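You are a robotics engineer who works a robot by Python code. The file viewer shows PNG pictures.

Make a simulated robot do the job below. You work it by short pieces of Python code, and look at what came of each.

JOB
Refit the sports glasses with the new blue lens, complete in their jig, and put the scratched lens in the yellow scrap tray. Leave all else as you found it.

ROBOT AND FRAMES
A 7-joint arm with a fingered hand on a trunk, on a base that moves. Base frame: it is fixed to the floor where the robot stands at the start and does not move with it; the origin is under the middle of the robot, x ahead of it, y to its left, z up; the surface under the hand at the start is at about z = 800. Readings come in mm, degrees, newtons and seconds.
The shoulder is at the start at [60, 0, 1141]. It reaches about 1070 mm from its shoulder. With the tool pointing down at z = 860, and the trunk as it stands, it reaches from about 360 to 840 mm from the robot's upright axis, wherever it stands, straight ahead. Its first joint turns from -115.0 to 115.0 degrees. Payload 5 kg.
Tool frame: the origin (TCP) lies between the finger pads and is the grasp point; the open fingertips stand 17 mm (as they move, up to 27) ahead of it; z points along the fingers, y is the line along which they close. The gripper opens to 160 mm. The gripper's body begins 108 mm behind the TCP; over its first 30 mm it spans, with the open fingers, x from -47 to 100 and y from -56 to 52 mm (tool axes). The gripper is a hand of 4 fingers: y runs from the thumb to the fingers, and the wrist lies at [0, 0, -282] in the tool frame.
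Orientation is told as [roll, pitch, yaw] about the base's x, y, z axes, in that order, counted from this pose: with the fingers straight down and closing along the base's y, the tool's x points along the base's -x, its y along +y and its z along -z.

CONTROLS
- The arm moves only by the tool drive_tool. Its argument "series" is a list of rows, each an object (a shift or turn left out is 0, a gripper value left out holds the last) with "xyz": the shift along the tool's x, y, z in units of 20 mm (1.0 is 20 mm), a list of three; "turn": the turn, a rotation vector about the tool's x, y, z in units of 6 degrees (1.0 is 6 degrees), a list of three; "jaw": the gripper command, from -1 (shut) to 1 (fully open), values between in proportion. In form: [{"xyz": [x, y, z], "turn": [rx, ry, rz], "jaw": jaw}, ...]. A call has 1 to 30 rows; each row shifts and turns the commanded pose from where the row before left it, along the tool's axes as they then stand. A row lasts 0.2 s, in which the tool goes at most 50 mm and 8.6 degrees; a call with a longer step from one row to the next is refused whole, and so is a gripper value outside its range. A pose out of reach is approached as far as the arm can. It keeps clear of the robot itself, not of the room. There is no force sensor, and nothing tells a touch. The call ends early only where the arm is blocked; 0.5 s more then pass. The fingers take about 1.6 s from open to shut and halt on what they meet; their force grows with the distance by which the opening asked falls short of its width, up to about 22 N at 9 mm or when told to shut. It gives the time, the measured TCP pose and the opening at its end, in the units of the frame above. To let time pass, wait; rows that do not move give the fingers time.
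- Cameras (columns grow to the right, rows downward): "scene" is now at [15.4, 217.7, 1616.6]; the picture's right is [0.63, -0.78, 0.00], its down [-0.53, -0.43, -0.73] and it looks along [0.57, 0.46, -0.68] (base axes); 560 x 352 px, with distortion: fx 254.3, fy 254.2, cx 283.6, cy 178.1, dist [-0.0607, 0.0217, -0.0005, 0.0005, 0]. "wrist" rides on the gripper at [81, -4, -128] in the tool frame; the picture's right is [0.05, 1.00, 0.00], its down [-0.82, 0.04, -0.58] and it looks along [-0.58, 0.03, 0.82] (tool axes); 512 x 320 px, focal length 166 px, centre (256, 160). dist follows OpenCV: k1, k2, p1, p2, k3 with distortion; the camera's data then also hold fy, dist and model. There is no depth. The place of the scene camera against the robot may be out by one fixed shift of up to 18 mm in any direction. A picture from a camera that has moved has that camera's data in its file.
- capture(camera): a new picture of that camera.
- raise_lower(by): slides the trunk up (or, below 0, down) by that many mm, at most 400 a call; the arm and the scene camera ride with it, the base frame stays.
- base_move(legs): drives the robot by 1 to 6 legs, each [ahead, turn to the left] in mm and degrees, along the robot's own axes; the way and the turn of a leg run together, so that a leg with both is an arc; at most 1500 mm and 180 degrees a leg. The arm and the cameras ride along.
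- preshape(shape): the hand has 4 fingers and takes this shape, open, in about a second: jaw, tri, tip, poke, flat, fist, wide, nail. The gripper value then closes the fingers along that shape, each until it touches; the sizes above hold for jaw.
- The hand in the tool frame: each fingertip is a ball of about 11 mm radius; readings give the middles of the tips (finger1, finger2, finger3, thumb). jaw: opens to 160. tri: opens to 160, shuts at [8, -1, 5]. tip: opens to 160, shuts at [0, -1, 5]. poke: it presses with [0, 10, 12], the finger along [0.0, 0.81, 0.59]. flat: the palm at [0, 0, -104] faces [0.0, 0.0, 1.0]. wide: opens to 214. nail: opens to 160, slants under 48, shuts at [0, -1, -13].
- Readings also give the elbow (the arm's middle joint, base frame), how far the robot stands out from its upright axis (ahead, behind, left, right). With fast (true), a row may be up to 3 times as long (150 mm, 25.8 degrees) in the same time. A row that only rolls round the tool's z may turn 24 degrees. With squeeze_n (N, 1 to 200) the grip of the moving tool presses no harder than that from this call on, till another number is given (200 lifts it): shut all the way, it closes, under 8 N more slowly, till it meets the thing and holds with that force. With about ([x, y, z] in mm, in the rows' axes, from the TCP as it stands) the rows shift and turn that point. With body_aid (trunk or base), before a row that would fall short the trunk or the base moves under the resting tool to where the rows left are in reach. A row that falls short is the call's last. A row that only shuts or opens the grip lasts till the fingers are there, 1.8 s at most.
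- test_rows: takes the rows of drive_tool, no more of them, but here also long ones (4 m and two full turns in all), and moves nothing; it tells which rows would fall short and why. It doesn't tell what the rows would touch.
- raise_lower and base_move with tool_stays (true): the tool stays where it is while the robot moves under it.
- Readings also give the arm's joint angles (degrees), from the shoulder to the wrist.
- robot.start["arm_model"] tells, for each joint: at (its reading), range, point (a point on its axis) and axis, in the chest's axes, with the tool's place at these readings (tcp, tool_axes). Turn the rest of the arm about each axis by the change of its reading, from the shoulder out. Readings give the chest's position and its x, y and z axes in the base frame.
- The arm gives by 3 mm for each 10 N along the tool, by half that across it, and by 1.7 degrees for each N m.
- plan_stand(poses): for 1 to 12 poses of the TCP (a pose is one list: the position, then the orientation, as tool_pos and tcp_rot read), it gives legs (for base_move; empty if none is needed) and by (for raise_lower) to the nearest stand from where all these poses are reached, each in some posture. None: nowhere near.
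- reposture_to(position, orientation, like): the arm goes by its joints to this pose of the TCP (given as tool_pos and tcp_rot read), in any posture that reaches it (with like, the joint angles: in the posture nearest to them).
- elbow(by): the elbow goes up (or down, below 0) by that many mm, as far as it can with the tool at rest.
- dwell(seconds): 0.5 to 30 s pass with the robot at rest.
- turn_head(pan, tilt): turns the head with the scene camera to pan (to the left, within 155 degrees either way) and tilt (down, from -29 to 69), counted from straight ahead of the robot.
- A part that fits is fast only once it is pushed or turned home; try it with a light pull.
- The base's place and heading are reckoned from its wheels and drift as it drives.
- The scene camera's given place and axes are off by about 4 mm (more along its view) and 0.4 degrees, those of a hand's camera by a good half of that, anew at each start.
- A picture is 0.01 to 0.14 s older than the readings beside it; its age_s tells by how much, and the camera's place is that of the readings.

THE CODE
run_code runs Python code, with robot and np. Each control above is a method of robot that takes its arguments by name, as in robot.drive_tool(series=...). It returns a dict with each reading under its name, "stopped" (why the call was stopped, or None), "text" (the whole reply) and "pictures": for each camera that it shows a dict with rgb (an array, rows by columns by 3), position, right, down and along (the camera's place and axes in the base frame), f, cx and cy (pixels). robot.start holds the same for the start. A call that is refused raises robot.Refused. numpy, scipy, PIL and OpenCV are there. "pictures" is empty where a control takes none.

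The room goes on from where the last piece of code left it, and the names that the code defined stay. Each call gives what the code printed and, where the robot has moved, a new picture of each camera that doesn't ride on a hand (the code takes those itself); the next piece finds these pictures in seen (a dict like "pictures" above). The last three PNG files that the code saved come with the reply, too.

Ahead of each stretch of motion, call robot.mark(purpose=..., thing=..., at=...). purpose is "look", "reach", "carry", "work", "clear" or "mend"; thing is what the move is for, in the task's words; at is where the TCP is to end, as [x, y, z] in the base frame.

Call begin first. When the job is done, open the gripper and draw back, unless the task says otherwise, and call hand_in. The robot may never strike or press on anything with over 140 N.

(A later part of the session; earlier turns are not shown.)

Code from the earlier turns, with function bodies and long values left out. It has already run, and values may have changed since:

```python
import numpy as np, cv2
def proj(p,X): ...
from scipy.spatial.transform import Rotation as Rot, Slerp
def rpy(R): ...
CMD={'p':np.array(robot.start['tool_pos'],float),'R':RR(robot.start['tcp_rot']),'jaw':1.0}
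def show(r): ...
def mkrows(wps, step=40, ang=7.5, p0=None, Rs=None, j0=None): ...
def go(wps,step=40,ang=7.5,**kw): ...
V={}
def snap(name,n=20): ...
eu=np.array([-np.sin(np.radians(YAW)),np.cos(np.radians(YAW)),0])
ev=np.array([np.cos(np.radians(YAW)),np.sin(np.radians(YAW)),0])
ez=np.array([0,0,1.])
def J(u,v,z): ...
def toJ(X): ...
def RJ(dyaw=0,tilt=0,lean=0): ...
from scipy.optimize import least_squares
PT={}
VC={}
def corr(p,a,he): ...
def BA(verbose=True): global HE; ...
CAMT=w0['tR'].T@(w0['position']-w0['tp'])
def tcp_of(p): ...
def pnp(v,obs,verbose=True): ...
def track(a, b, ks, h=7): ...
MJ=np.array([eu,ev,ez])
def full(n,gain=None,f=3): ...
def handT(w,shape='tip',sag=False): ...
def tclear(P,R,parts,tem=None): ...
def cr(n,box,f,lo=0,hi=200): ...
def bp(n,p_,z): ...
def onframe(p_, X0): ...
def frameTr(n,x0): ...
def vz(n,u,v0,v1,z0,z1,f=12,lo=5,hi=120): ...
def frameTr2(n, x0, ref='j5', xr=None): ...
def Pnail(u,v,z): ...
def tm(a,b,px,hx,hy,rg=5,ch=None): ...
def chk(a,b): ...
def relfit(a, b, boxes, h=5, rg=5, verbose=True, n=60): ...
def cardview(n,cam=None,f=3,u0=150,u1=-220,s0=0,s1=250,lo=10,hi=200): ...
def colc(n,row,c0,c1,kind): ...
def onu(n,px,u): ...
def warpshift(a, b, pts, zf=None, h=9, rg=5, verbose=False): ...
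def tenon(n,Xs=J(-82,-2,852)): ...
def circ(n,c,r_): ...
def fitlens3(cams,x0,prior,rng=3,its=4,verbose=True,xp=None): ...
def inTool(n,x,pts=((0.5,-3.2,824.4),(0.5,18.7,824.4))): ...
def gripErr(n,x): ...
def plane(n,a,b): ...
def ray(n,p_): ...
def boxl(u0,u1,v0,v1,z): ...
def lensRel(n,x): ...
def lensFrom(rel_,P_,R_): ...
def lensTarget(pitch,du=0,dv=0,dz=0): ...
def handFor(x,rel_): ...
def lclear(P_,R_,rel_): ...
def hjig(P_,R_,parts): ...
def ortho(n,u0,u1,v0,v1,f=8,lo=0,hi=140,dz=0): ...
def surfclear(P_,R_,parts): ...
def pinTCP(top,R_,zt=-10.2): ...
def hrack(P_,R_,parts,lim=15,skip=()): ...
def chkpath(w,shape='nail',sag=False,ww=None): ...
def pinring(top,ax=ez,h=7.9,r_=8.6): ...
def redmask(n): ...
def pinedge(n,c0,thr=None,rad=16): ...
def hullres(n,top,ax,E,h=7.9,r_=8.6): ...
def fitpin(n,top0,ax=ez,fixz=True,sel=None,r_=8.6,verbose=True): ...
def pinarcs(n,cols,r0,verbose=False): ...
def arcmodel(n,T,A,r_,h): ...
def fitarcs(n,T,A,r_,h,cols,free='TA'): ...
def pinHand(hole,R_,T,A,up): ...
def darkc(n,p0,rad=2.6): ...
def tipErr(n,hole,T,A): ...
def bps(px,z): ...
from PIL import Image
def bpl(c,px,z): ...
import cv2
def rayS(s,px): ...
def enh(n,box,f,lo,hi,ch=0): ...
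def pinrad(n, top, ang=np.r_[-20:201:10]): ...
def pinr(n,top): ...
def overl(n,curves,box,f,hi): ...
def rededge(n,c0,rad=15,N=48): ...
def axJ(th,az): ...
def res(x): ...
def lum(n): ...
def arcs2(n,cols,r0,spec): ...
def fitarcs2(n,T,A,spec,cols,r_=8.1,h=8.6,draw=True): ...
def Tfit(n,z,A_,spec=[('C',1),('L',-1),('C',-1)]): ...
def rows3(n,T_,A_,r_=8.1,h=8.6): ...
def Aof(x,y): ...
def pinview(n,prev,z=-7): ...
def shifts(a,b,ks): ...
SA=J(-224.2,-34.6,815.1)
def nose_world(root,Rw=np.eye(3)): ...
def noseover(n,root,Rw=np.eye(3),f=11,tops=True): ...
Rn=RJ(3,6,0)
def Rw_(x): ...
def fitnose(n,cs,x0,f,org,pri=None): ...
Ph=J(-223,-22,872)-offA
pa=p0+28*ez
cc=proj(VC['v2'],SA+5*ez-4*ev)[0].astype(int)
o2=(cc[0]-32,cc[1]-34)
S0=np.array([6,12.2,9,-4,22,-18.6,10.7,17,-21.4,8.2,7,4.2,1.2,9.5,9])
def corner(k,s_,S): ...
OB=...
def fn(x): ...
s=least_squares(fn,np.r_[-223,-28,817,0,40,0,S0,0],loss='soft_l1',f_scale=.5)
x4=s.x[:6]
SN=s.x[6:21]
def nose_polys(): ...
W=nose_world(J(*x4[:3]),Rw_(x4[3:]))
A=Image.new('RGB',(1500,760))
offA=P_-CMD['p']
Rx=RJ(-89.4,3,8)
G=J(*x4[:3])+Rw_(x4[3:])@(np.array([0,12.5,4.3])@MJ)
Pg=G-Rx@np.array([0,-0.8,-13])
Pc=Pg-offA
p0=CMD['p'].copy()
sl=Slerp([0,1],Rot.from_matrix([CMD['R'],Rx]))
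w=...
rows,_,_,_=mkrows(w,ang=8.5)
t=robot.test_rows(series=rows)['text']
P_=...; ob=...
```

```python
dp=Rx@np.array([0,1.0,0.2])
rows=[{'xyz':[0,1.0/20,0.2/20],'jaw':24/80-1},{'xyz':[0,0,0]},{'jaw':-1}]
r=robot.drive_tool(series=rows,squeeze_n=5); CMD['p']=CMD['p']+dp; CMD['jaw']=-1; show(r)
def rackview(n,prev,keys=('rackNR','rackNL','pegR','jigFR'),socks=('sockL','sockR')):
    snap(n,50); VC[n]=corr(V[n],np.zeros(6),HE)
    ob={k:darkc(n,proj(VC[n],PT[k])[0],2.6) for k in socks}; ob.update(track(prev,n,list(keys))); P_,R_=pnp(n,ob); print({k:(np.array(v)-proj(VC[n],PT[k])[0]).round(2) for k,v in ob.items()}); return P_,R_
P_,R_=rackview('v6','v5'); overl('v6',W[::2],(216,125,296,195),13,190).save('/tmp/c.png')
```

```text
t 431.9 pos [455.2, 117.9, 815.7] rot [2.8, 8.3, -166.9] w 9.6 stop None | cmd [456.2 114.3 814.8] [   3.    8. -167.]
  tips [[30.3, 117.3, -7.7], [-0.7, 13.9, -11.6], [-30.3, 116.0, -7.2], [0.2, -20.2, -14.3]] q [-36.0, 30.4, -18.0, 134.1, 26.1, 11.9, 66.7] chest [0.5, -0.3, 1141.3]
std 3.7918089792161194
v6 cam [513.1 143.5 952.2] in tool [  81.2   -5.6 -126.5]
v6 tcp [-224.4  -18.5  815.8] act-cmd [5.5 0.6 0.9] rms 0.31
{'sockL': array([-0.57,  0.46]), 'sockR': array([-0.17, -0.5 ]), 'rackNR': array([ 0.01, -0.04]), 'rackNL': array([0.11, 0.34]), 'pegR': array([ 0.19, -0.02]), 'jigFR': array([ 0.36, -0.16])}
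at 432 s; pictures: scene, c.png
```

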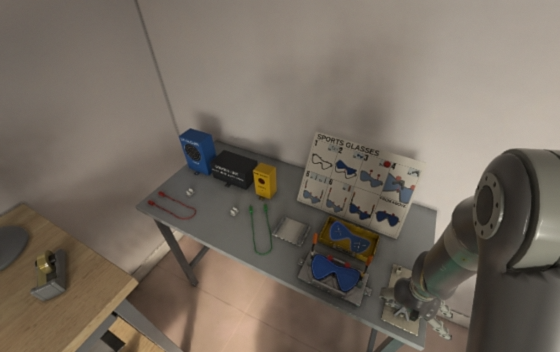

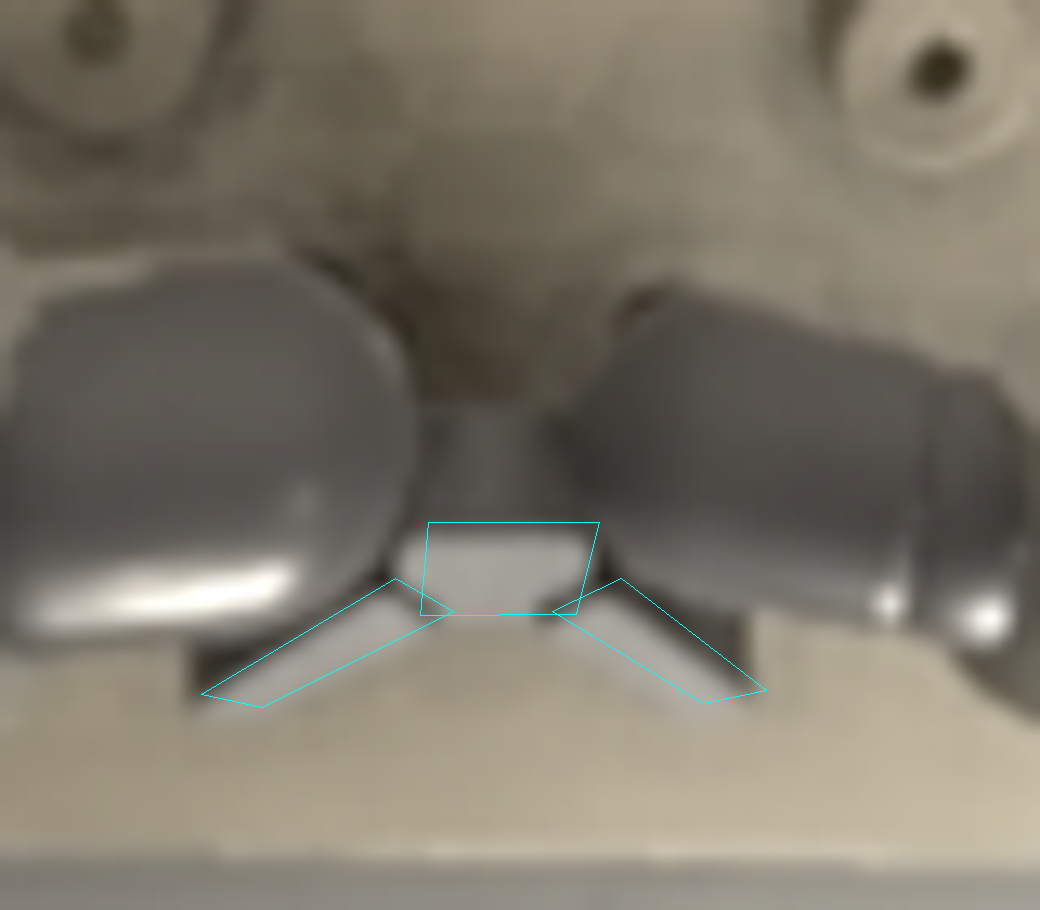

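```python
Rnow=Rw_(x4[3:]); rootnow=J(*x4[:3])+0.4*eu
NR=R_.T@Rnow; NT=(rootnow-P_)@R_          # nose in the tool frame
offA=P_-CMD['p']; dR=CMD['R']@R_.T
def noseHand(root,Rw=np.eye(3)):
    Rh=Rw@NR.T; return root-Rh@NT,Rh
Pt,Rt=noseHand(SA+10.5*ez); Rt=dR@Rt; print(toJ(Pt).round(1),rpy(Rt).round(1))
gt=np.array([0,-0.8,-13.]); G0=CMD['p']+CMD['R']@gt; G1=Pt-offA+Rt@gt
sl=Slerp([0,1],Rot.from_matrix([CMD['R'],Rt])); w=[]
for f,g,h_ in [(0,0,3),(0,.04,7),(.1,.2,9),(.3,.4,8),(.5,.6,6),(.7,.8,4),(.9,.94,2),(1,1,0)]:
    Rk=sl(g).as_matrix(); w.append((G0+(G1-G0)*f+h_*ez-Rk@gt,Rk,None,50))
for Pk,Rk,*_ in w: print(toJ(Pk+offA+Rk@(NT+NR@(-5.7*ez))).round(1),hrack(Pk+offA,Rk,handT(10,'nail',True),skip=('nose',)))
rows,_,_,_=mkrows(w,ang=8.5); t=robot.test_rows(series=rows)['text']; print(len(rows),t[:200])
if 'every row is in reach' in t:
    robot.mark(purpose='mend',thing='nose piece',at=[float(a) for a in Pt])
    r=go(w,ang=8.5,squeeze_n=6)
    snap('v7',60); VC['v7']=corr(V['v7'],np.zeros(6),HE); P_,R_=tcp_of(VC['v7']); full('v7')
    overl('v7',nose_world(P_+R_@NT,R_@NR)[::2]+pinring(SA,ez,12,6.5),(216,115,296,185),13,190).save('/tmp/c.png')
```

```text
[-225.7  -27.8  818.5] [   4.1  -28.8 -168.3]
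[-223.   -24.8  815.8] {'f2': ('sockR', 12.8)}
[-223.1  -25.2  819.9] {}
[-223.2  -26.9  822.6] {}
[-223.4  -29.   822.9] {}
[-223.7  -31.   822.3] {}
[-223.9  -32.8  822. ] {'f2': ('sockR', 14.8)}
[-224.1  -34.1  821.3] {'f2': ('sockR', 13.6)}
[-224.2  -34.6  819.9] {'thumb': ('plate', 14.9), 'f2': ('sockR', 12.4)}
8 every row is in reach
fingertips at the last pose, as now bent (base frame): [[503.0, 8.0, 819.0], [455.0, 104.0, 830.0], [451.0, -2.0, 847.0], [448.0, 136.0, 830.0]]
t 434.0 pos [446.8, 113.7, 819.0] rot [4.0, -28.5, -168.0] w 7.9 stop None | cmd [447.4 111.1 817.6] [   4.1  -28.8 -168.3]
  tips [[30.3, 100.7, 2.8], [-0.7, 13.9, -11.6], [-29.9, 93.5, 4.0], [0.8, -19.2, -14.6]] q [-37.1, 48.7, -24.8, 103.9, -1.9, 72.4, 59.1] chest [0.3, -0.2, 1141.3]
std 3.73233627860958
v7 cam [572.2 154.5 890.4] in tool [  81.2   -5.1 -126. ]
at 434 s; pictures: scene, full.png, c.png
```

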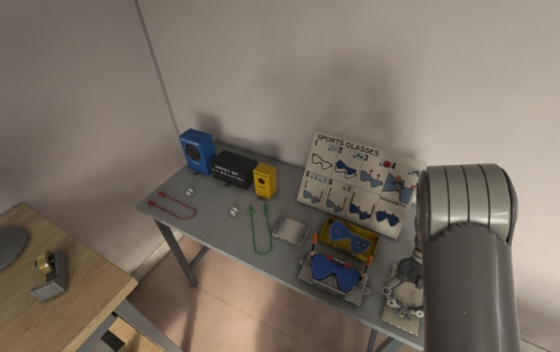

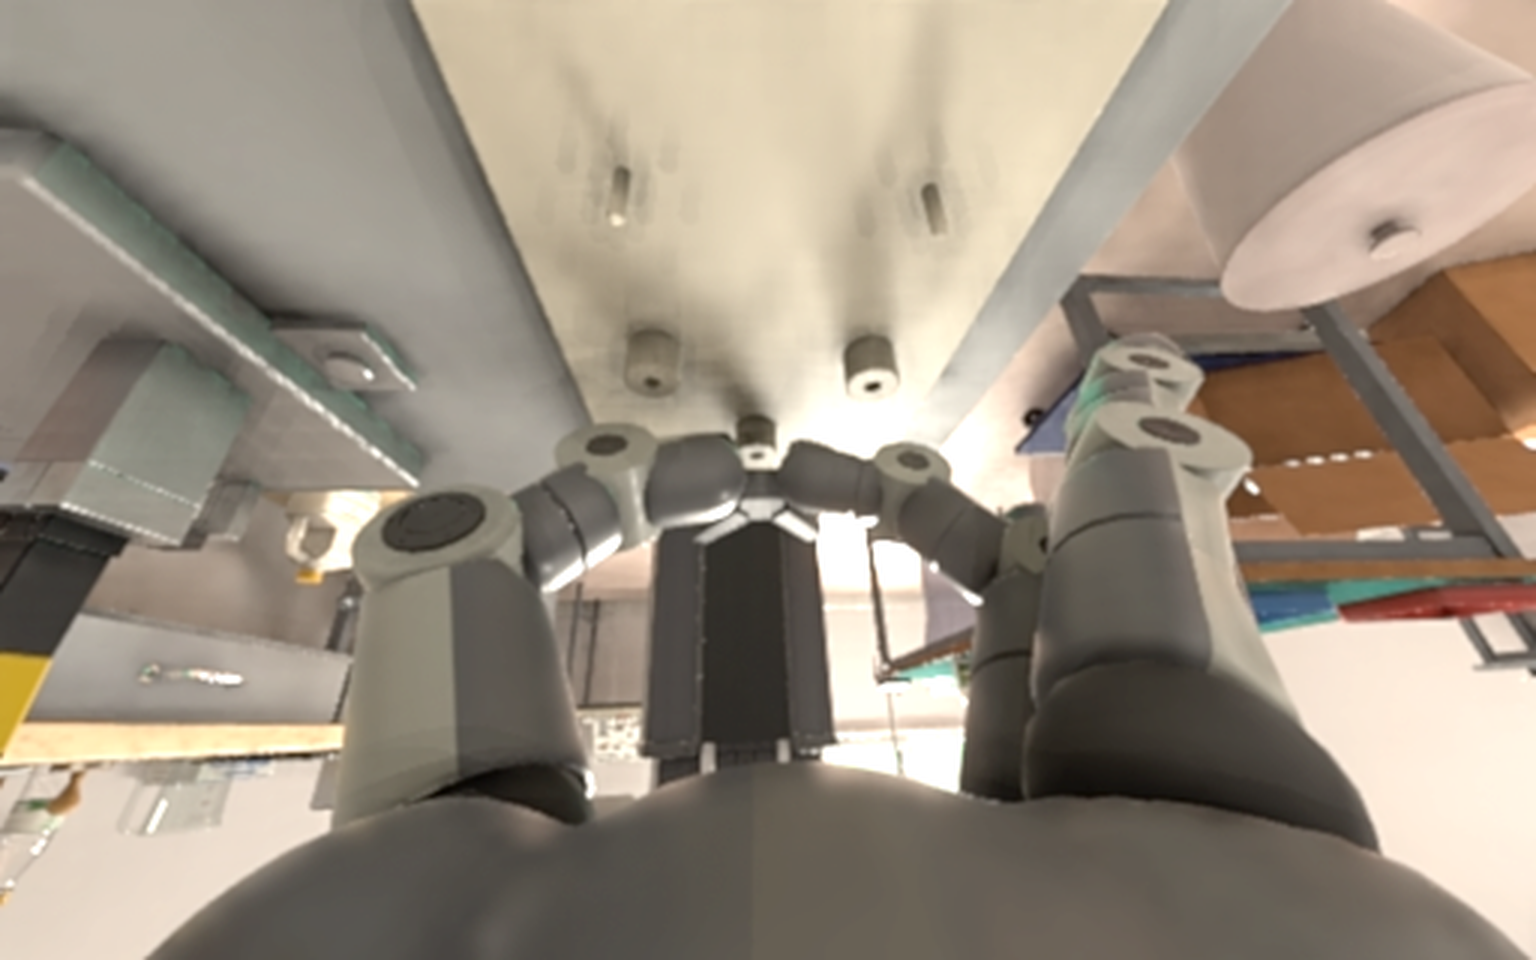

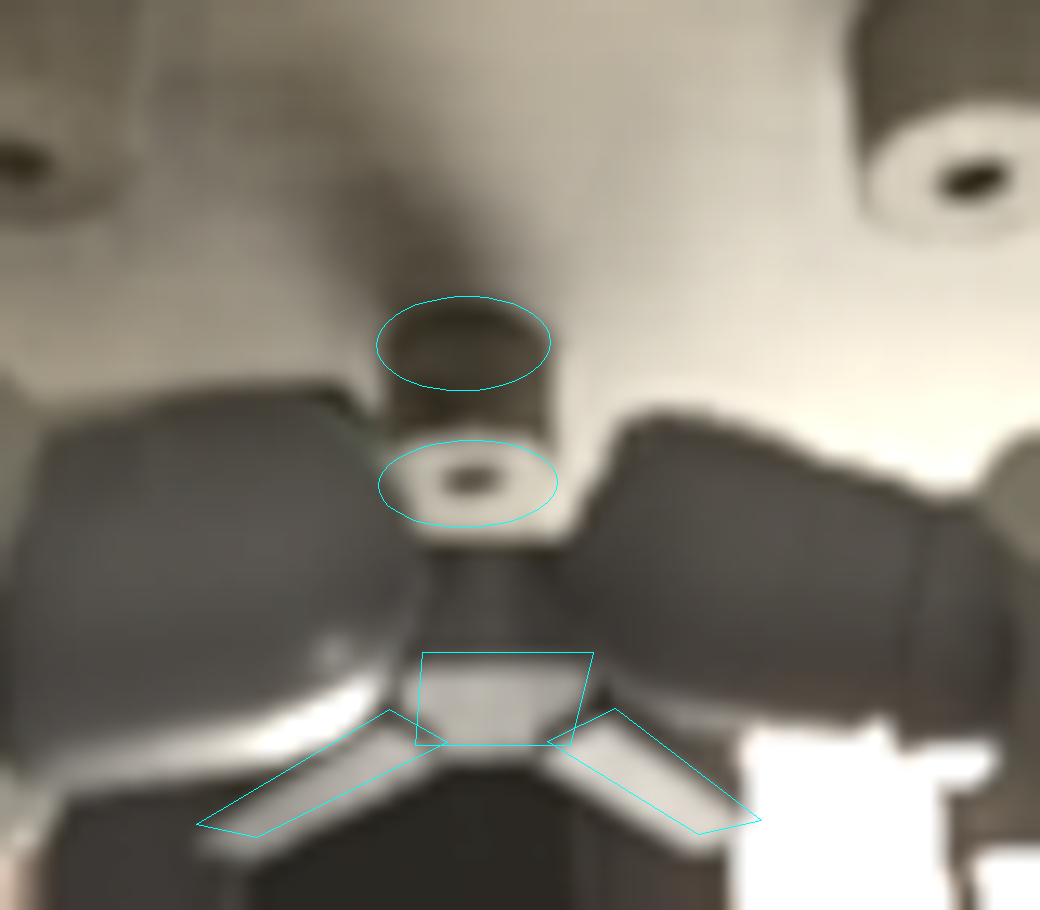

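```python
PT['sockA']=SA.copy()
ob={k:darkc('v7',proj(VC['v7'],PT[k])[0],2.6) for k in ('sockL','sockR','sockA')}; P_,R_=pnp('v7',ob); print({k:(np.array(v)-proj(VC['v7'],PT[k])[0]).round(2) for k,v in ob.items()})
def corner2(k,s_):
    if k=='atc': return (0,SN[1],SN[2])
    if k=='abc': return (0,SN[1],0)
    return corner(k,s_,SN)
def inhand(n,L,f,org,NT0,NR0,sd=(1.0,3.0)):
    P,R=tcp_of(VC[n]); M=np.array([corner2(k,s_) for _,k,s_ in L])@MJ; U=np.array([p for p,_,_ in L],float)/f+org-.5
    un=lambda x:(NT0+x[:3],Rot.from_rotvec(np.radians(x[3:])).as_matrix()@NR0)
    def fn(x):
        T,Rr=un(x); return np.r_[(proj(VC[n],P+(T+M@Rr.T)@R.T)-U).ravel()/.4,x[:3]/sd[0],x[3:]/sd[1]]
    s=least_squares(fn,np.zeros(6),loss='soft_l1'); print(n,'shift',s.x[:3].round(2),'turn',s.x[3:].round(1),'rms px',(np.sqrt((s.fun[:-6]**2).mean())*.4).round(2)); return un(s.x)
def noseErr(n,hole,T,Rr):
    P,R=tcp_of(VC[n]); Rw=R@Rr; tip=P+R@T-5.7*Rw@ez; print(n,'tip - hole',(MJ@(tip-hole)).round(2),'turn about u,v,z',(MJ@np.degrees(Rot.from_matrix(Rw).as_rotvec())).round(1)); return MJ@(tip-hole)
L5=[((516,528),'atc',1),((514,398),'abc',1),((507,612),'bk',1),((210,700),'ot',1),((770,692),'ot',-1),((213,570),'ob',1),((762,562),'ob',-1),((400,580),'rot',1),((630,582),'rot',-1)]
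L6=[((496,533),'atc',1),((490,403),'abc',1),((490,620),'bk',1),((190,708),'ot',1),((752,700),'ot',-1),((380,588),'rot',1),((608,590),'rot',-1)]
L7=[((496,664),'atc',1),((490,540),'abc',1),((495,760),'bk',1),((196,842),'ot',1),((250,856),'it',1),((697,852),'it',-1),((378,722),'rot',1),((605,722),'rot',-1)]
T6_,R6_=inhand('v6',L6,13,(216,125),NT,NR); noseErr('v7',SA,T6_,R6_)
T7_,R7_=inhand('v7',L7,13,(216,115),NT,NR); noseErr('v7',SA,T7_,R7_); noseErr('v7',SA,NT,NR)
overl('v7',nose_world(P_+R_@T6_,R_@R6_)+pinring(SA,ez,12,6.5)+pinring(P_+R_@T6_,R_@R6_@ez,5.7,1.8),(216,115,296,185),13,190).save('/tmp/c.png')
```

```text
v7 tcp [-226.7  -28.5  818. ] act-cmd [ 4.4 -0.1  0.4] rms 0.23
{'sockL': array([0.38, 0.19]), 'sockR': array([-0.16, -0.22]), 'sockA': array([-0.25, -0.01])}
v6 shift [-0.58 -0.63 -0.38] turn [ 0.1 -0.4 -0.4] rms px 0.21
v7 tip - hole [-0.41 -1.11  4.86] turn about u,v,z [ 0.4 -0.   0.5]
v7 shift [-0.84 -0.49 -0.65] turn [-0.8 -1.1 -0.8] rms px 0.21
v7 tip - hole [-0.59 -1.27  5.22] turn about u,v,z [ 1.1 -0.6  1.2]
v7 tip - hole [-1.09 -0.72  4.29] turn about u,v,z [-0.  -0.3  0.2]
at 434 s; pictures: c.png
```

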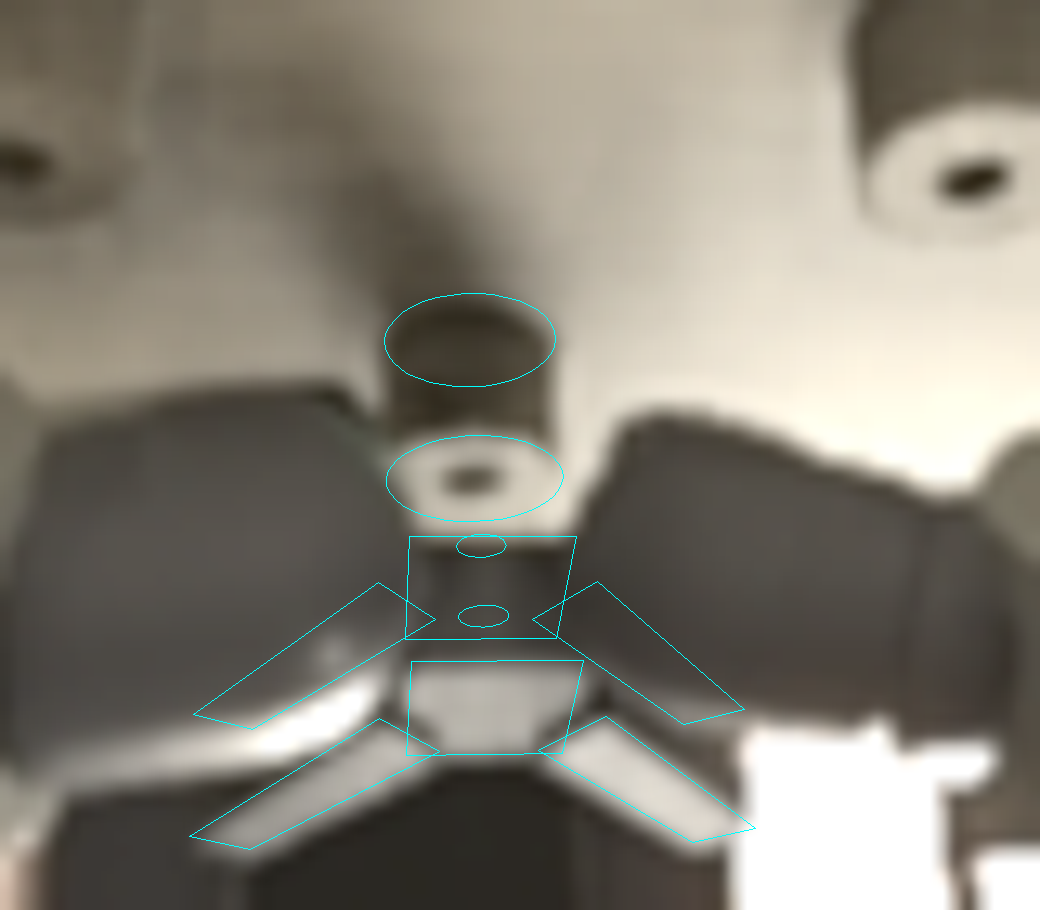

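```python
NT,NR=T6_,R6_; p0=CMD['p'].copy(); dl=0.7*eu+1.1*ev; Rt=CMD['R']
robot.mark(purpose='mend',thing='nose piece',at=[float(a) for a in p0+dl-7.3*ez])
r=go([(p0+dl-1.5*ez,Rt,None),(p0+dl-3.7*ez,Rt,None),(p0+dl-5.6*ez,Rt,None),(p0+dl-7.3*ez,Rt,None)])
PT['pegL']=bp('v7',(618/3-.33,218/3-.33),811); PT['pegR2']=bp('v7',(937/3-.33,228/3-.33),811)
snap('v8',60); VC['v8']=corr(V['v8'],np.zeros(6),HE)
ob={k:darkc('v8',proj(VC['v8'],PT[k])[0],2.6) for k in ('sockL','sockR')}; P_,R_=pnp('v8',ob); noseErr('v8',SA,NT,NR)
A=Image.new('RGB',(1560,800))
for i,n in enumerate(('v7','v8')):
    P,R=tcp_of(VC[n]); A.paste(overl(n,nose_world(P+R@NT,R@NR)[::2]+pinring(SA,ez,12,6.5),(224,130,284,190),13,190),(i*780,0))
A.save('/tmp/c.png')
```

```text
t 435.1 pos [448.3, 116.5, 811.8] rot [3.9, -28.4, -168.2] w 8.0 stop None | cmd [448.3 112.  810.3] [   4.1  -28.8 -168.3]
  tips [[30.3, 100.7, 2.8], [-0.7, 13.9, -11.6], [-29.9, 93.5, 4.0], [0.8, -19.2, -14.6]] q [-36.9, 49.6, -24.5, 103.3, -1.4, 71.8, 59.3] chest [0.5, -0.3, 1141.3]
std 3.9618838311290547
v8 cam [574.7 156.3 883.8] in tool [  81.8   -4.5 -126.7]
v8 tcp [-225.5  -27.2  812. ] act-cmd [5.  0.1 1.7] rms 0.2
v8 tip - hole [ 0.83  0.17 -1.14] turn about u,v,z [0.5 0.1 0.5]
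at 435 s; pictures: scene, c.png
```

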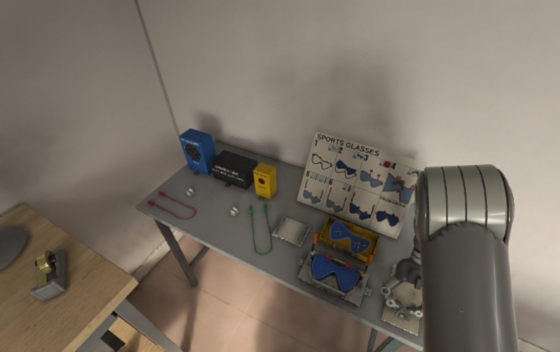

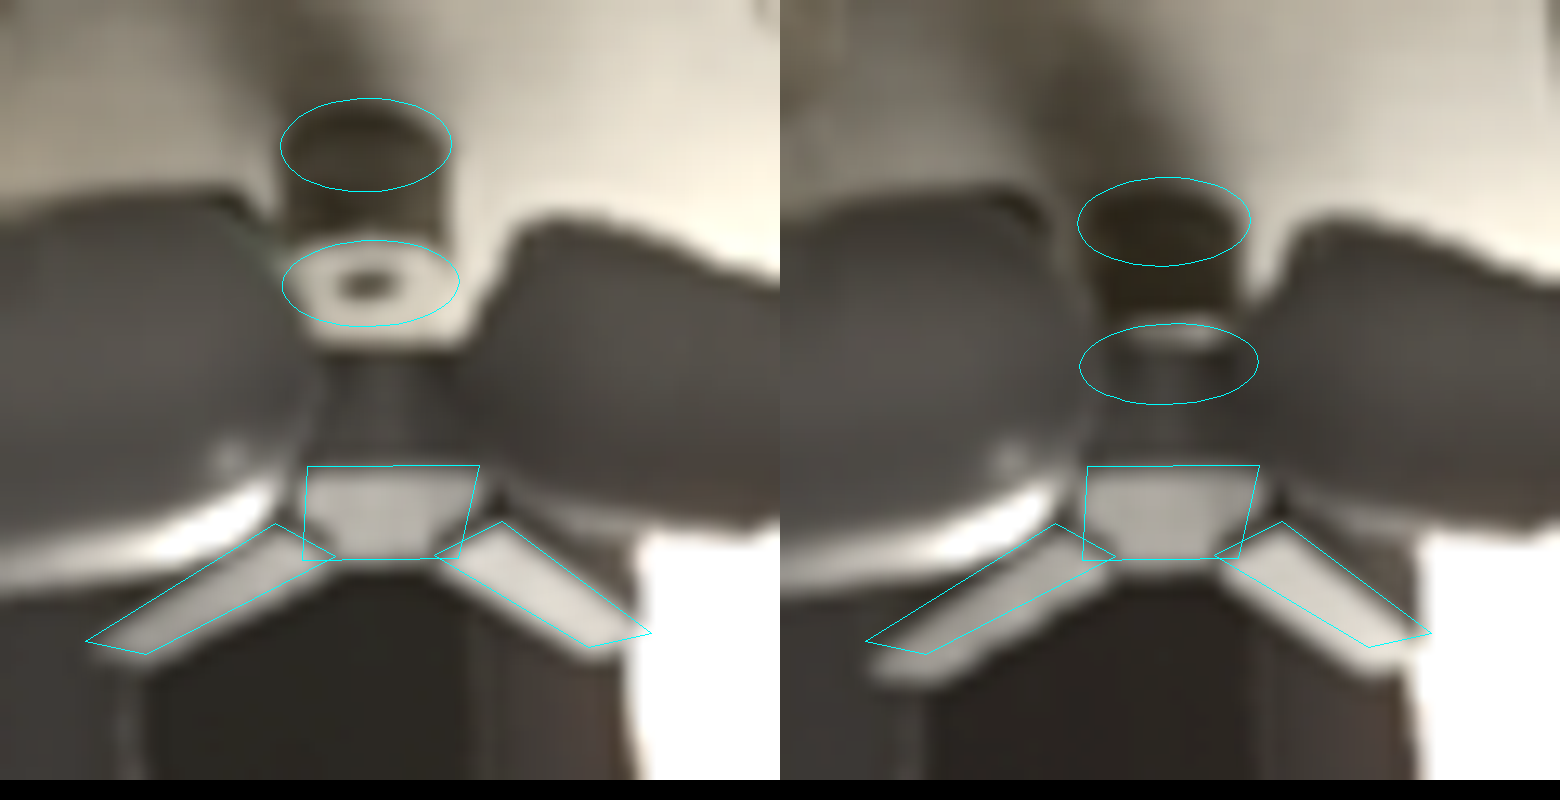

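```python
snap('v8',100); VC['v8']=corr(V['v8'],np.zeros(6),HE)
ob={k:darkc('v8',proj(VC['v8'],PT[k])[0],2.6) for k in ('sockL','sockR')}
# same residuals as in v7, where socket A was seen too
for k in ob: ob[k]=ob[k]-(darkc('v7',proj(VC['v7'],PT[k])[0],2.6)-proj(VC['v7'],PT[k])[0])
PT['clampR']=bp('v7',(348/3-.33,368/3-.33),806); PT['blockR']=bp('v7',(160/3-.33,343/3-.33),810)
ob.update(track('v7','v8',['pegL','pegR2','clampR'],5)); P_,R_=pnp('v8',ob); print({k:(np.array(v)-proj(VC['v8'],PT[k])[0]).round(2) for k,v in ob.items()})
def tm2(a,b,px,hx,hy,rg=4):
    ga=V[a]['rgb'].astype(np.float32).mean(2); gb=V[b]['rgb'].astype(np.float32).mean(2); up=8
    x,y=px; ta=cv2.resize(ga[y-hy:y+hy+1,x-hx:x+hx+1],None,fx=up,fy=up,interpolation=cv2.INTER_CUBIC); tb=cv2.resize(gb[y-hy-rg:y+hy+rg+1,x-hx-rg:x+hx+rg+1],None,fx=up,fy=up,interpolation=cv2.INTER_CUBIC)
    _,c,_,l=cv2.minMaxLoc(cv2.matchTemplate(tb,ta,cv2.TM_CCOEFF_NORMED)); return np.round(np.array(l)/up-rg,2),round(c,2)
for nm,px,hx,hy in [('hub top',(253,169),9,5),('left tip',(234,179),5,4),('right tip',(268,179),4,3),('left root',(245,172),4,3),('right root',(262,172),4,3)]: print(nm,tm2('v7','v8',px,hx,hy))
L8=[((388,472),'atc',1),((386,345),'abc',1),((390,572),'bk',1),((90,666),'ot',1),((146,682),'it',1),((596,674),'it',-1),((274,532),'rot',1),((502,532),'rot',-1)]
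T8_,R8_=inhand('v8',L8,13,(224,130),T7_,R7_,(0.6,4)); noseErr('v8',SA,T8_,R8_)
A=Image.new('RGB',(1560,900))
for i,n in enumerate(('v7','v8')): A.paste(cr(n,(238,138,268,172),26,20,170),(i*780,0))
A.save('/tmp/c.png')
```

```text
std 3.615809684720904
v8 cam [574.7 156.3 883.8] in tool [  81.8   -4.5 -126.7]
v8 tcp [-225.5  -27.   811.9] act-cmd [5.  0.3 1.6] rms 0.23
{'sockL': array([-0.32, -0.32]), 'sockR': array([ 0.03, -0.43]), 'pegL': array([0.14, 0.28]), 'pegR2': array([0.13, 0.16]), 'clampR': array([-0.05,  0.07])}
hub top (array([0.  , 0.38]), 0.98)
left tip (array([-0.38,  1.5 ]), 0.98)
right tip (array([0.12, 1.25]), 0.99)
left root (array([0.  , 0.38]), 0.98)
right root (array([0. , 0.5]), 0.99)
v8 shift [-0.45 -0.05 -0.55] turn [ 0.1 -2.4 -0.5] rms px 0.22
v8 tip - hole [ 0.75 -0.15 -0.17] turn about u,v,z [ 3.7 -0.2  1.5]
at 435 s; pictures: c.png
```

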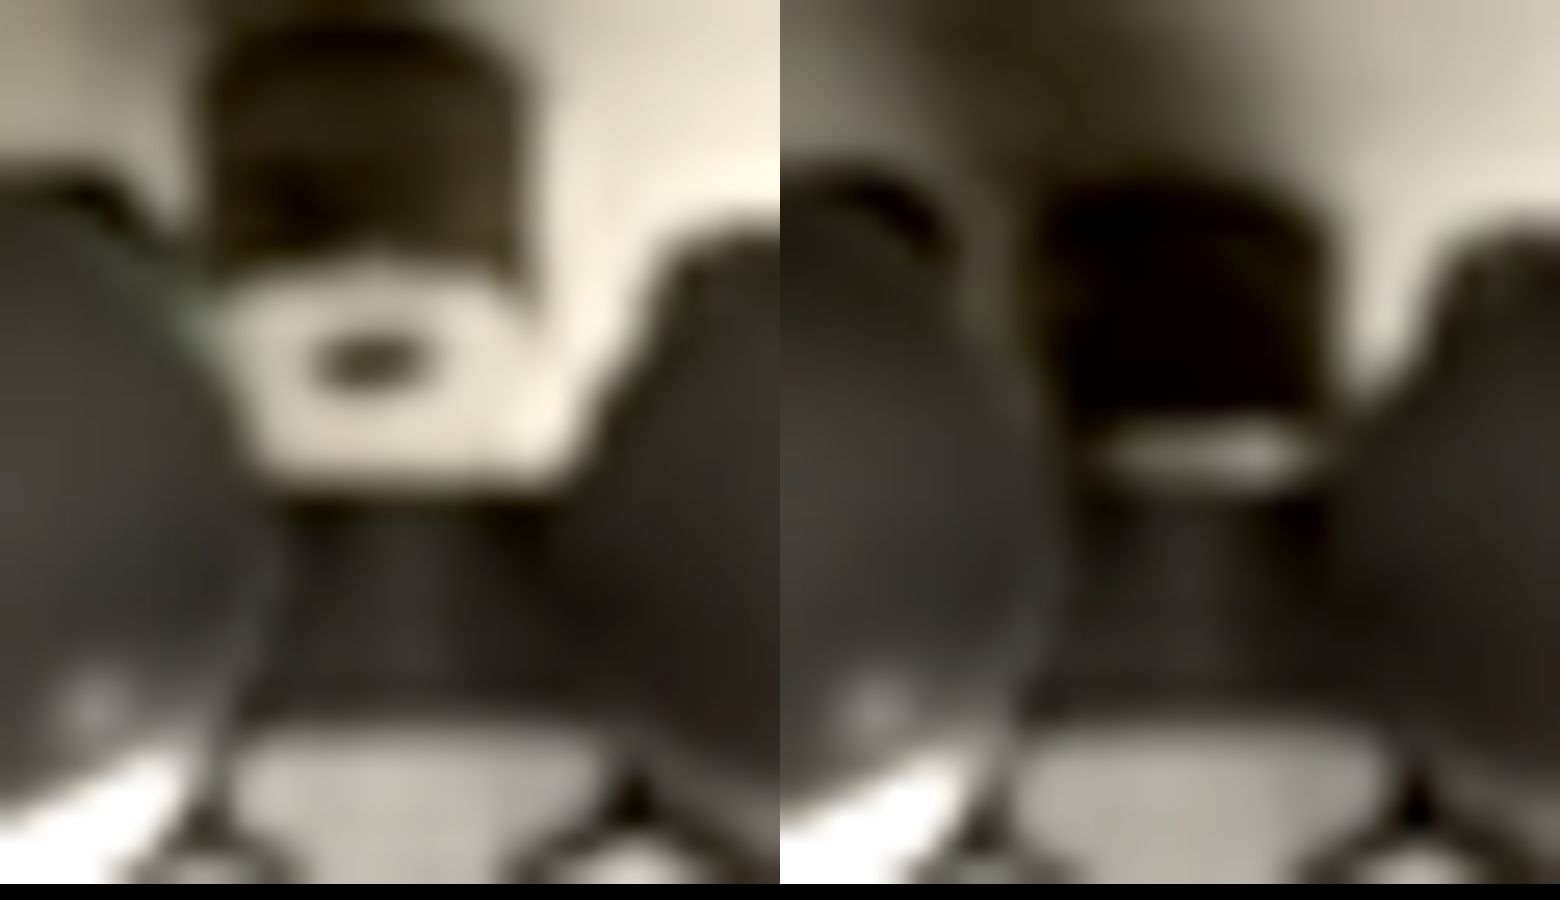

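```python
NT,NR=T8_,R8_; p0=CMD['p'].copy(); dl=-1.0*eu-0.1*ev
r=go([(p0+1.8*ez+.4*dl,Rt,None),(p0+1.8*ez+dl,Rt,None),(p0+.3*ez+dl,Rt,None),(p0-1.2*ez+dl,Rt,None)])
def rv(n,prev):
    snap(n,70); VC[n]=corr(V[n],np.zeros(6),HE)
    ob={k:darkc(n,proj(VC[n],PT[k])[0],2.6)-(darkc('v7',proj(VC['v7'],PT[k])[0],2.6)-proj(VC['v7'],PT[k])[0]) for k in ('sockL','sockR')}
    ob.update(track('v7',n,['pegL','pegR2','clampR'],5)); pnp(n,ob); noseErr(n,SA,NT,NR)
    for nm,px,hx,hy in [('hub top',(253,169),9,5),('left tip',(234,180),5,4),('right tip',(268,180),4,3)]: print(nm,tm2(prev,n,px,hx,hy))
    A=Image.new('RGB',(1560,800))
    for i,m in enumerate((prev,n)):
        P,R=tcp_of(VC[m]); A.paste(overl(m,nose_world(P+R@NT,R@NR)[::2]+pinring(SA,ez,12,6.5),(224,130,284,190),13,190),(i*780,0))
    A.save('/tmp/c.png')
rv('v9','v8')
```

```text
t 436.1 pos [448.8, 115.1, 812.2] rot [3.9, -28.4, -168.2] w 8.0 stop None | cmd [448.4 111.  809.1] [   4.1  -28.8 -168.3]
  tips [[30.3, 100.7, 2.8], [-0.1, 12.3, -12.3], [-29.9, 93.5, 4.0], [0.8, -19.2, -14.6]] q [-36.8, 49.6, -24.6, 103.3, -1.4, 71.8, 59.2] chest [0.4, -0.3, 1141.3]
std 3.919668266716054
v9 cam [575.3 156.1 883.7] in tool [  82.3   -5.7 -126.5]
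v9 tcp [-226.6  -26.6  811.3] act-cmd [4.8 0.8 2.2] rms 0.3
v9 tip - hole [-0.39  0.2  -0.76] turn about u,v,z [ 3.7 -0.2  1.6]
hub top (array([0.12, 0.38]), 0.98)
left tip (array([-0.12,  1.38]), 0.99)
right tip (array([0., 1.]), 0.97)
at 436 s; pictures: scene, c.png
```

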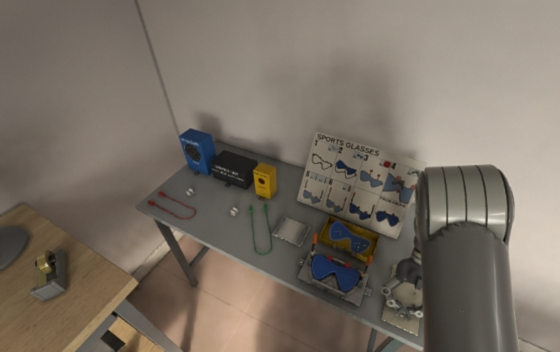

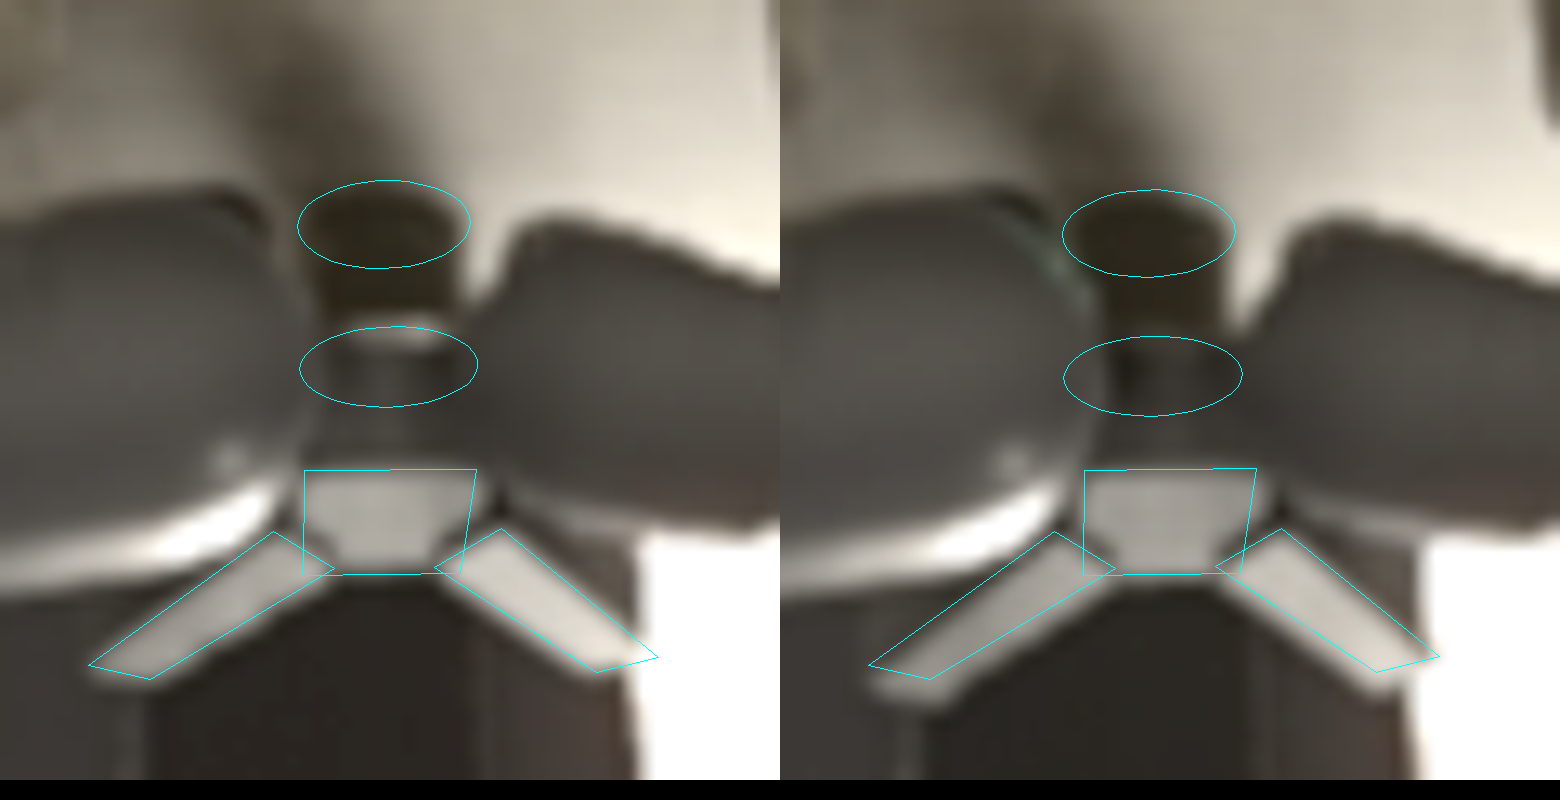

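```python
L9=[((390,472),'atc',1),((388,343),'abc',1),((391,579),'bk',1),((88,684),'ot',1),((144,700),'it',1),((597,688),'it',-1),((274,536),'rot',1),((502,536),'rot',-1)]
T9_,R9_=inhand('v9',L9,13,(224,130),T8_,R8_,(0.5,4)); e=noseErr('v9',SA,T9_,R9_)
LN=5.0
def noseErr(n,hole,T,Rr):
    P,R=tcp_of(VC[n]); Rw=R@Rr; tip=P+R@T-LN*Rw@ez; print(n,'tip - hole',(MJ@(tip-hole)).round(2),'turn about u,v,z',(MJ@np.degrees(Rot.from_matrix(Rw).as_rotvec())).round(1)); return MJ@(tip-hole)
P_,R_=tcp_of(VC['v9']); e=noseErr('v9',SA,T9_,R9_); rayT=T9_-CAMT; rayT/=np.linalg.norm(rayT); dd_=-e[2]/(R_@rayT)[2]; print('depth shift',dd_)
NT,NR=T9_+dd_*rayT,R9_; e=noseErr('v9',SA,NT,NR)
offA=4.8*eu+0.4*ev+0.6*ez; dR=CMD['R']@R_.T
Pt,Rt2=noseHand(SA+(LN+2.5)*ez-0.15*ev,Rw_([1,0,0])); Rt2=dR@Rt2; print(toJ(Pt).round(1),rpy(Rt2).round(1),toJ(P_).round(1))
p0=CMD['p'].copy(); Pc=Pt-offA; mid=Slerp([0,1],Rot.from_matrix([Rt,Rt2]))(.5).as_matrix()
r=go([(p0+3*ez,Rt,None),((p0+Pc)/2+3.5*ez,mid,None),(Pc,Rt2,None)]); Rt=Rt2
rv('v10','v9')
```

```text
v9 shift [-0.37 -0.03 -0.5 ] turn [ 0.5 -2.3 -0.1] rms px 0.29
v9 tip - hole [-0.28 -0.11 -0.13] turn about u,v,z [6.  0.3 1.3]
v9 tip - hole [-0.28 -0.04  0.57] turn about u,v,z [6.  0.3 1.3]
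depth shift 1.3663875777825432
v9 tip - hole [-0.38 -1.28  0.  ] turn about u,v,z [6.  0.3 1.3]
[-226.3  -25.2  814.8] [   4.3  -22.8 -168.7] [-226.6  -26.6  811.3]
t 437.2 pos [449.2, 115.7, 814.8] rot [4.3, -22.6, -168.7] w 7.9 stop None | cmd [450.1 111.7 814.2] [   4.3  -22.8 -168.7]
  tips [[30.3, 100.7, 2.8], [-0.1, 12.3, -12.3], [-29.9, 93.5, 4.0], [0.8, -19.2, -14.6]] q [-38.7, 45.7, -25.7, 108.6, 2.2, 63.4, 62.1] chest [0.4, -0.1, 1141.2]
std 3.644262402002586
v10 cam [566.3 154.3 901.7] in tool [  79.6   -5.3 -128. ]
v10 tcp [-226.   -26.3  815.1] act-cmd [ 5.1 -0.7  0.9] rms 0.36
v10 tip - hole [ 0.38 -1.29  2.7 ] turn about u,v,z [-0.3 -0.2  0.5]
hub top (array([-0.12, -0.38]), 0.95)
left tip (array([ 0.25, -1.12]), 0.96)
right tip (array([-0.25, -1.38]), 0.98)
at 437 s; pictures: scene, c.png
```

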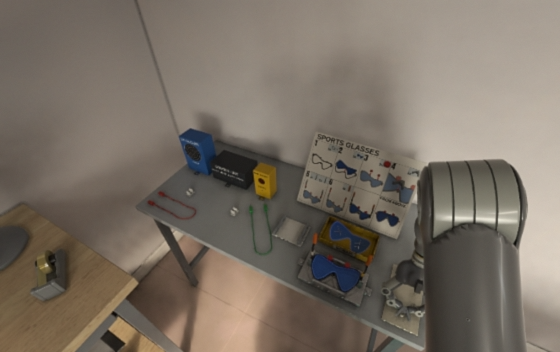

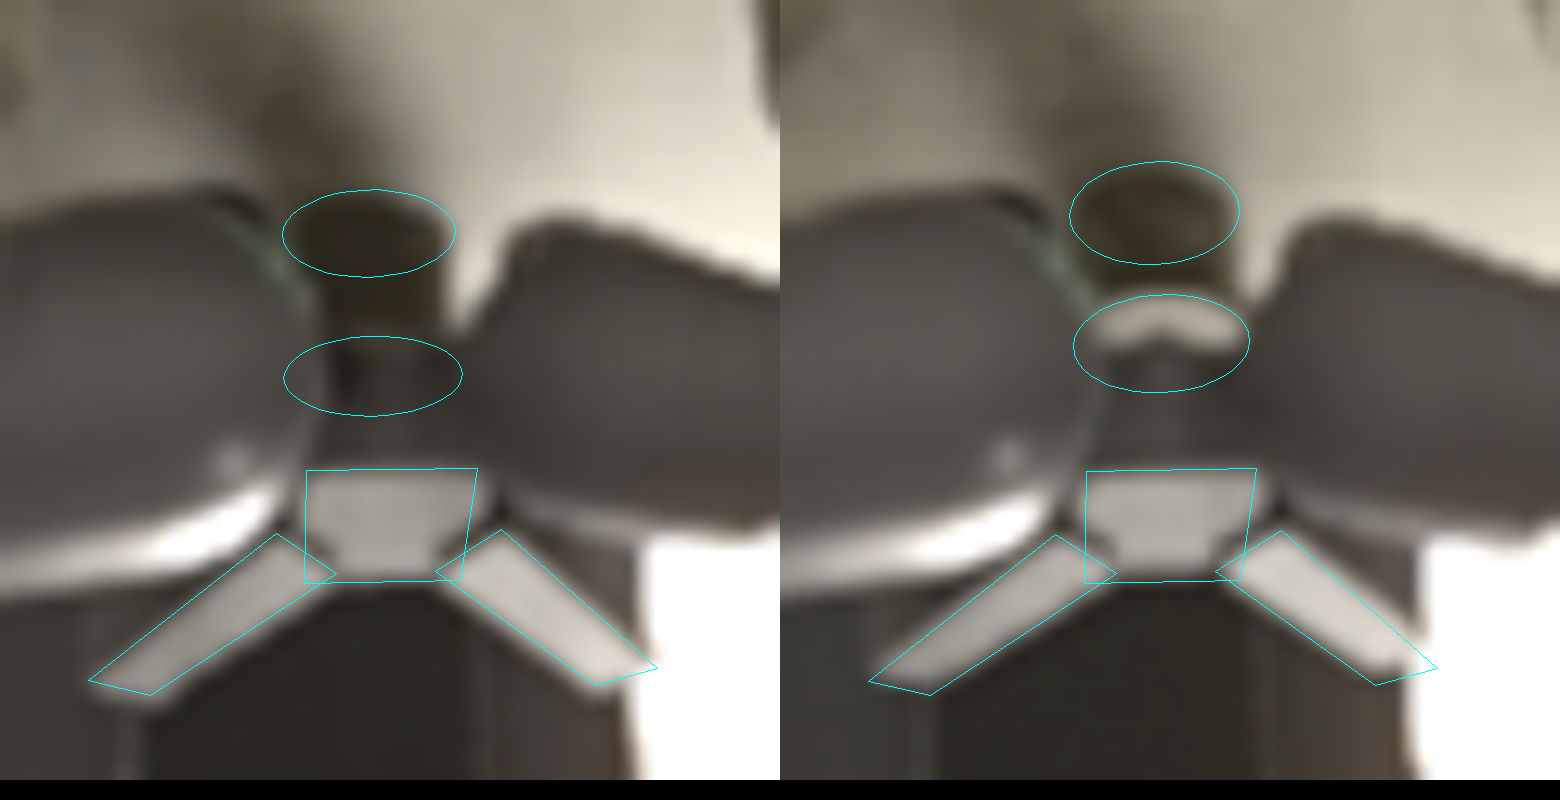

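```python
NT,NR=T8_+dd_*rayT,R8_; e=noseErr('v10',SA,NT,NR); P_,R_=tcp_of(VC['v10']); offA=P_-CMD['p']; dR=CMD['R']@R_.T
Pt,Rt2=noseHand(SA+(LN+1.5)*ez,Rw_([1,0.5,0])); Rt2=dR@Rt2; Pc=Pt-offA; print(toJ(Pt).round(1),rpy(Rt2).round(1),toJ(P_).round(1))
r=go([(Pc+.5*ez,Rt2,None),(Pc-.5*ez,Rt2,None),(Pc-2*ez,Rt2,None),(Pc-3.6*ez,Rt2,None)]); Rt=Rt2
rv('v11','v10')
```

```text
v10 tip - hole [ 0.27 -0.93  2.1 ] turn about u,v,z [-2.6 -0.7  0.7]
[-226.2  -25.4  814.1] [   3.5  -24.9 -168.1] [-226.   -26.3  815.1]
t 438.3 pos [449.8, 115.7, 812.4] rot [3.7, -24.6, -168.4] w 8.0 stop None | cmd [451.1 111.7 809.7] [   3.5  -24.9 -168.1]
  tips [[29.8, 106.7, -1.2], [-0.1, 12.3, -12.3], [-29.9, 93.5, 4.0], [0.8, -19.2, -14.6]] q [-37.5, 47.3, -25.0, 106.4, 1.3, 66.4, 60.7] chest [0.3, -0.2, 1141.3]
std 3.43924540640722
v11 cam [572.8 154.3 894.9] in tool [  82.3   -4.8 -129. ]
v11 tcp [-226.   -24.1  812. ] act-cmd [5.3 0.5 2.4] rms 0.14
v11 tip - hole [ 0.24  1.32 -0.57] turn about u,v,z [-0.3 -0.   1.1]
hub top (array([-0.25,  0.25]), 0.97)
left tip (array([-0.12,  0.12]), 0.99)
right tip (array([0.75, 1.38]), 0.99)
at 438 s; pictures: scene, c.png
```

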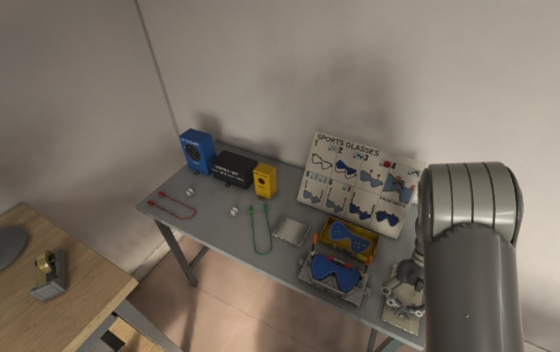

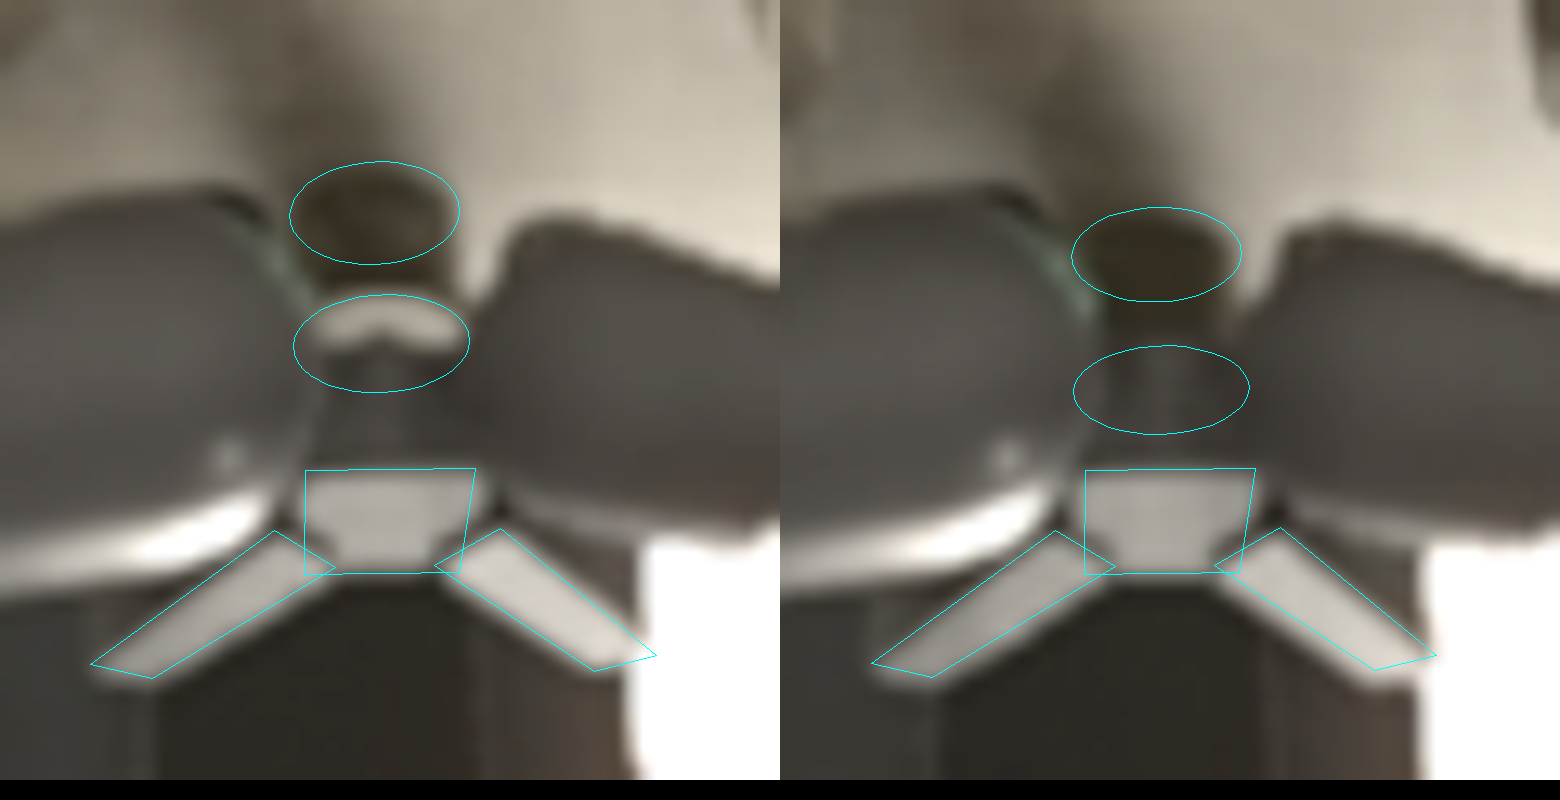

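```python
p0=CMD['p'].copy()
r=go([(p0+.8*ez-.5*ev,Rt,None),(p0+.8*ez-1.0*ev-.1*eu,Rt,None),(p0+.6*ez-1.5*ev-.2*eu,Rt,None),(p0-1.9*ev-.3*eu,Rt,None),(p0-1.2*ez-1.9*ev-.3*eu,Rt,None)])
rv('v12','v10')
```

```text
t 439.5 pos [450.0, 115.4, 811.9] rot [3.7, -24.6, -168.4] w 8.6 stop None | cmd [449.3 111.  808.5] [   3.5  -24.9 -168.1]
  tips [[29.8, 106.7, -1.2], [0.4, 12.1, -12.9], [-29.9, 93.5, 4.0], [0.8, -19.2, -14.6]] q [-37.5, 47.3, -25.0, 106.7, 1.5, 66.1, 60.6] chest [0.4, -0.2, 1141.3]
std 4.082052329713397
v12 cam [570.3 152.9 893.7] in tool [  80.    -4.4 -127.1]
v12 tcp [-226.4  -26.3  811.2] act-cmd [5.2 0.3 2.8] rms 0.16
v12 tip - hole [-0.18 -0.8  -1.36] turn about u,v,z [-0.4 -0.1  0.9]
hub top (array([-0.38,  0.62]), 0.93)
left tip (array([-0.25,  1.25]), 0.98)
right tip (array([0.75, 2.62]), 0.99)
at 439 s; pictures: scene, c.png
```

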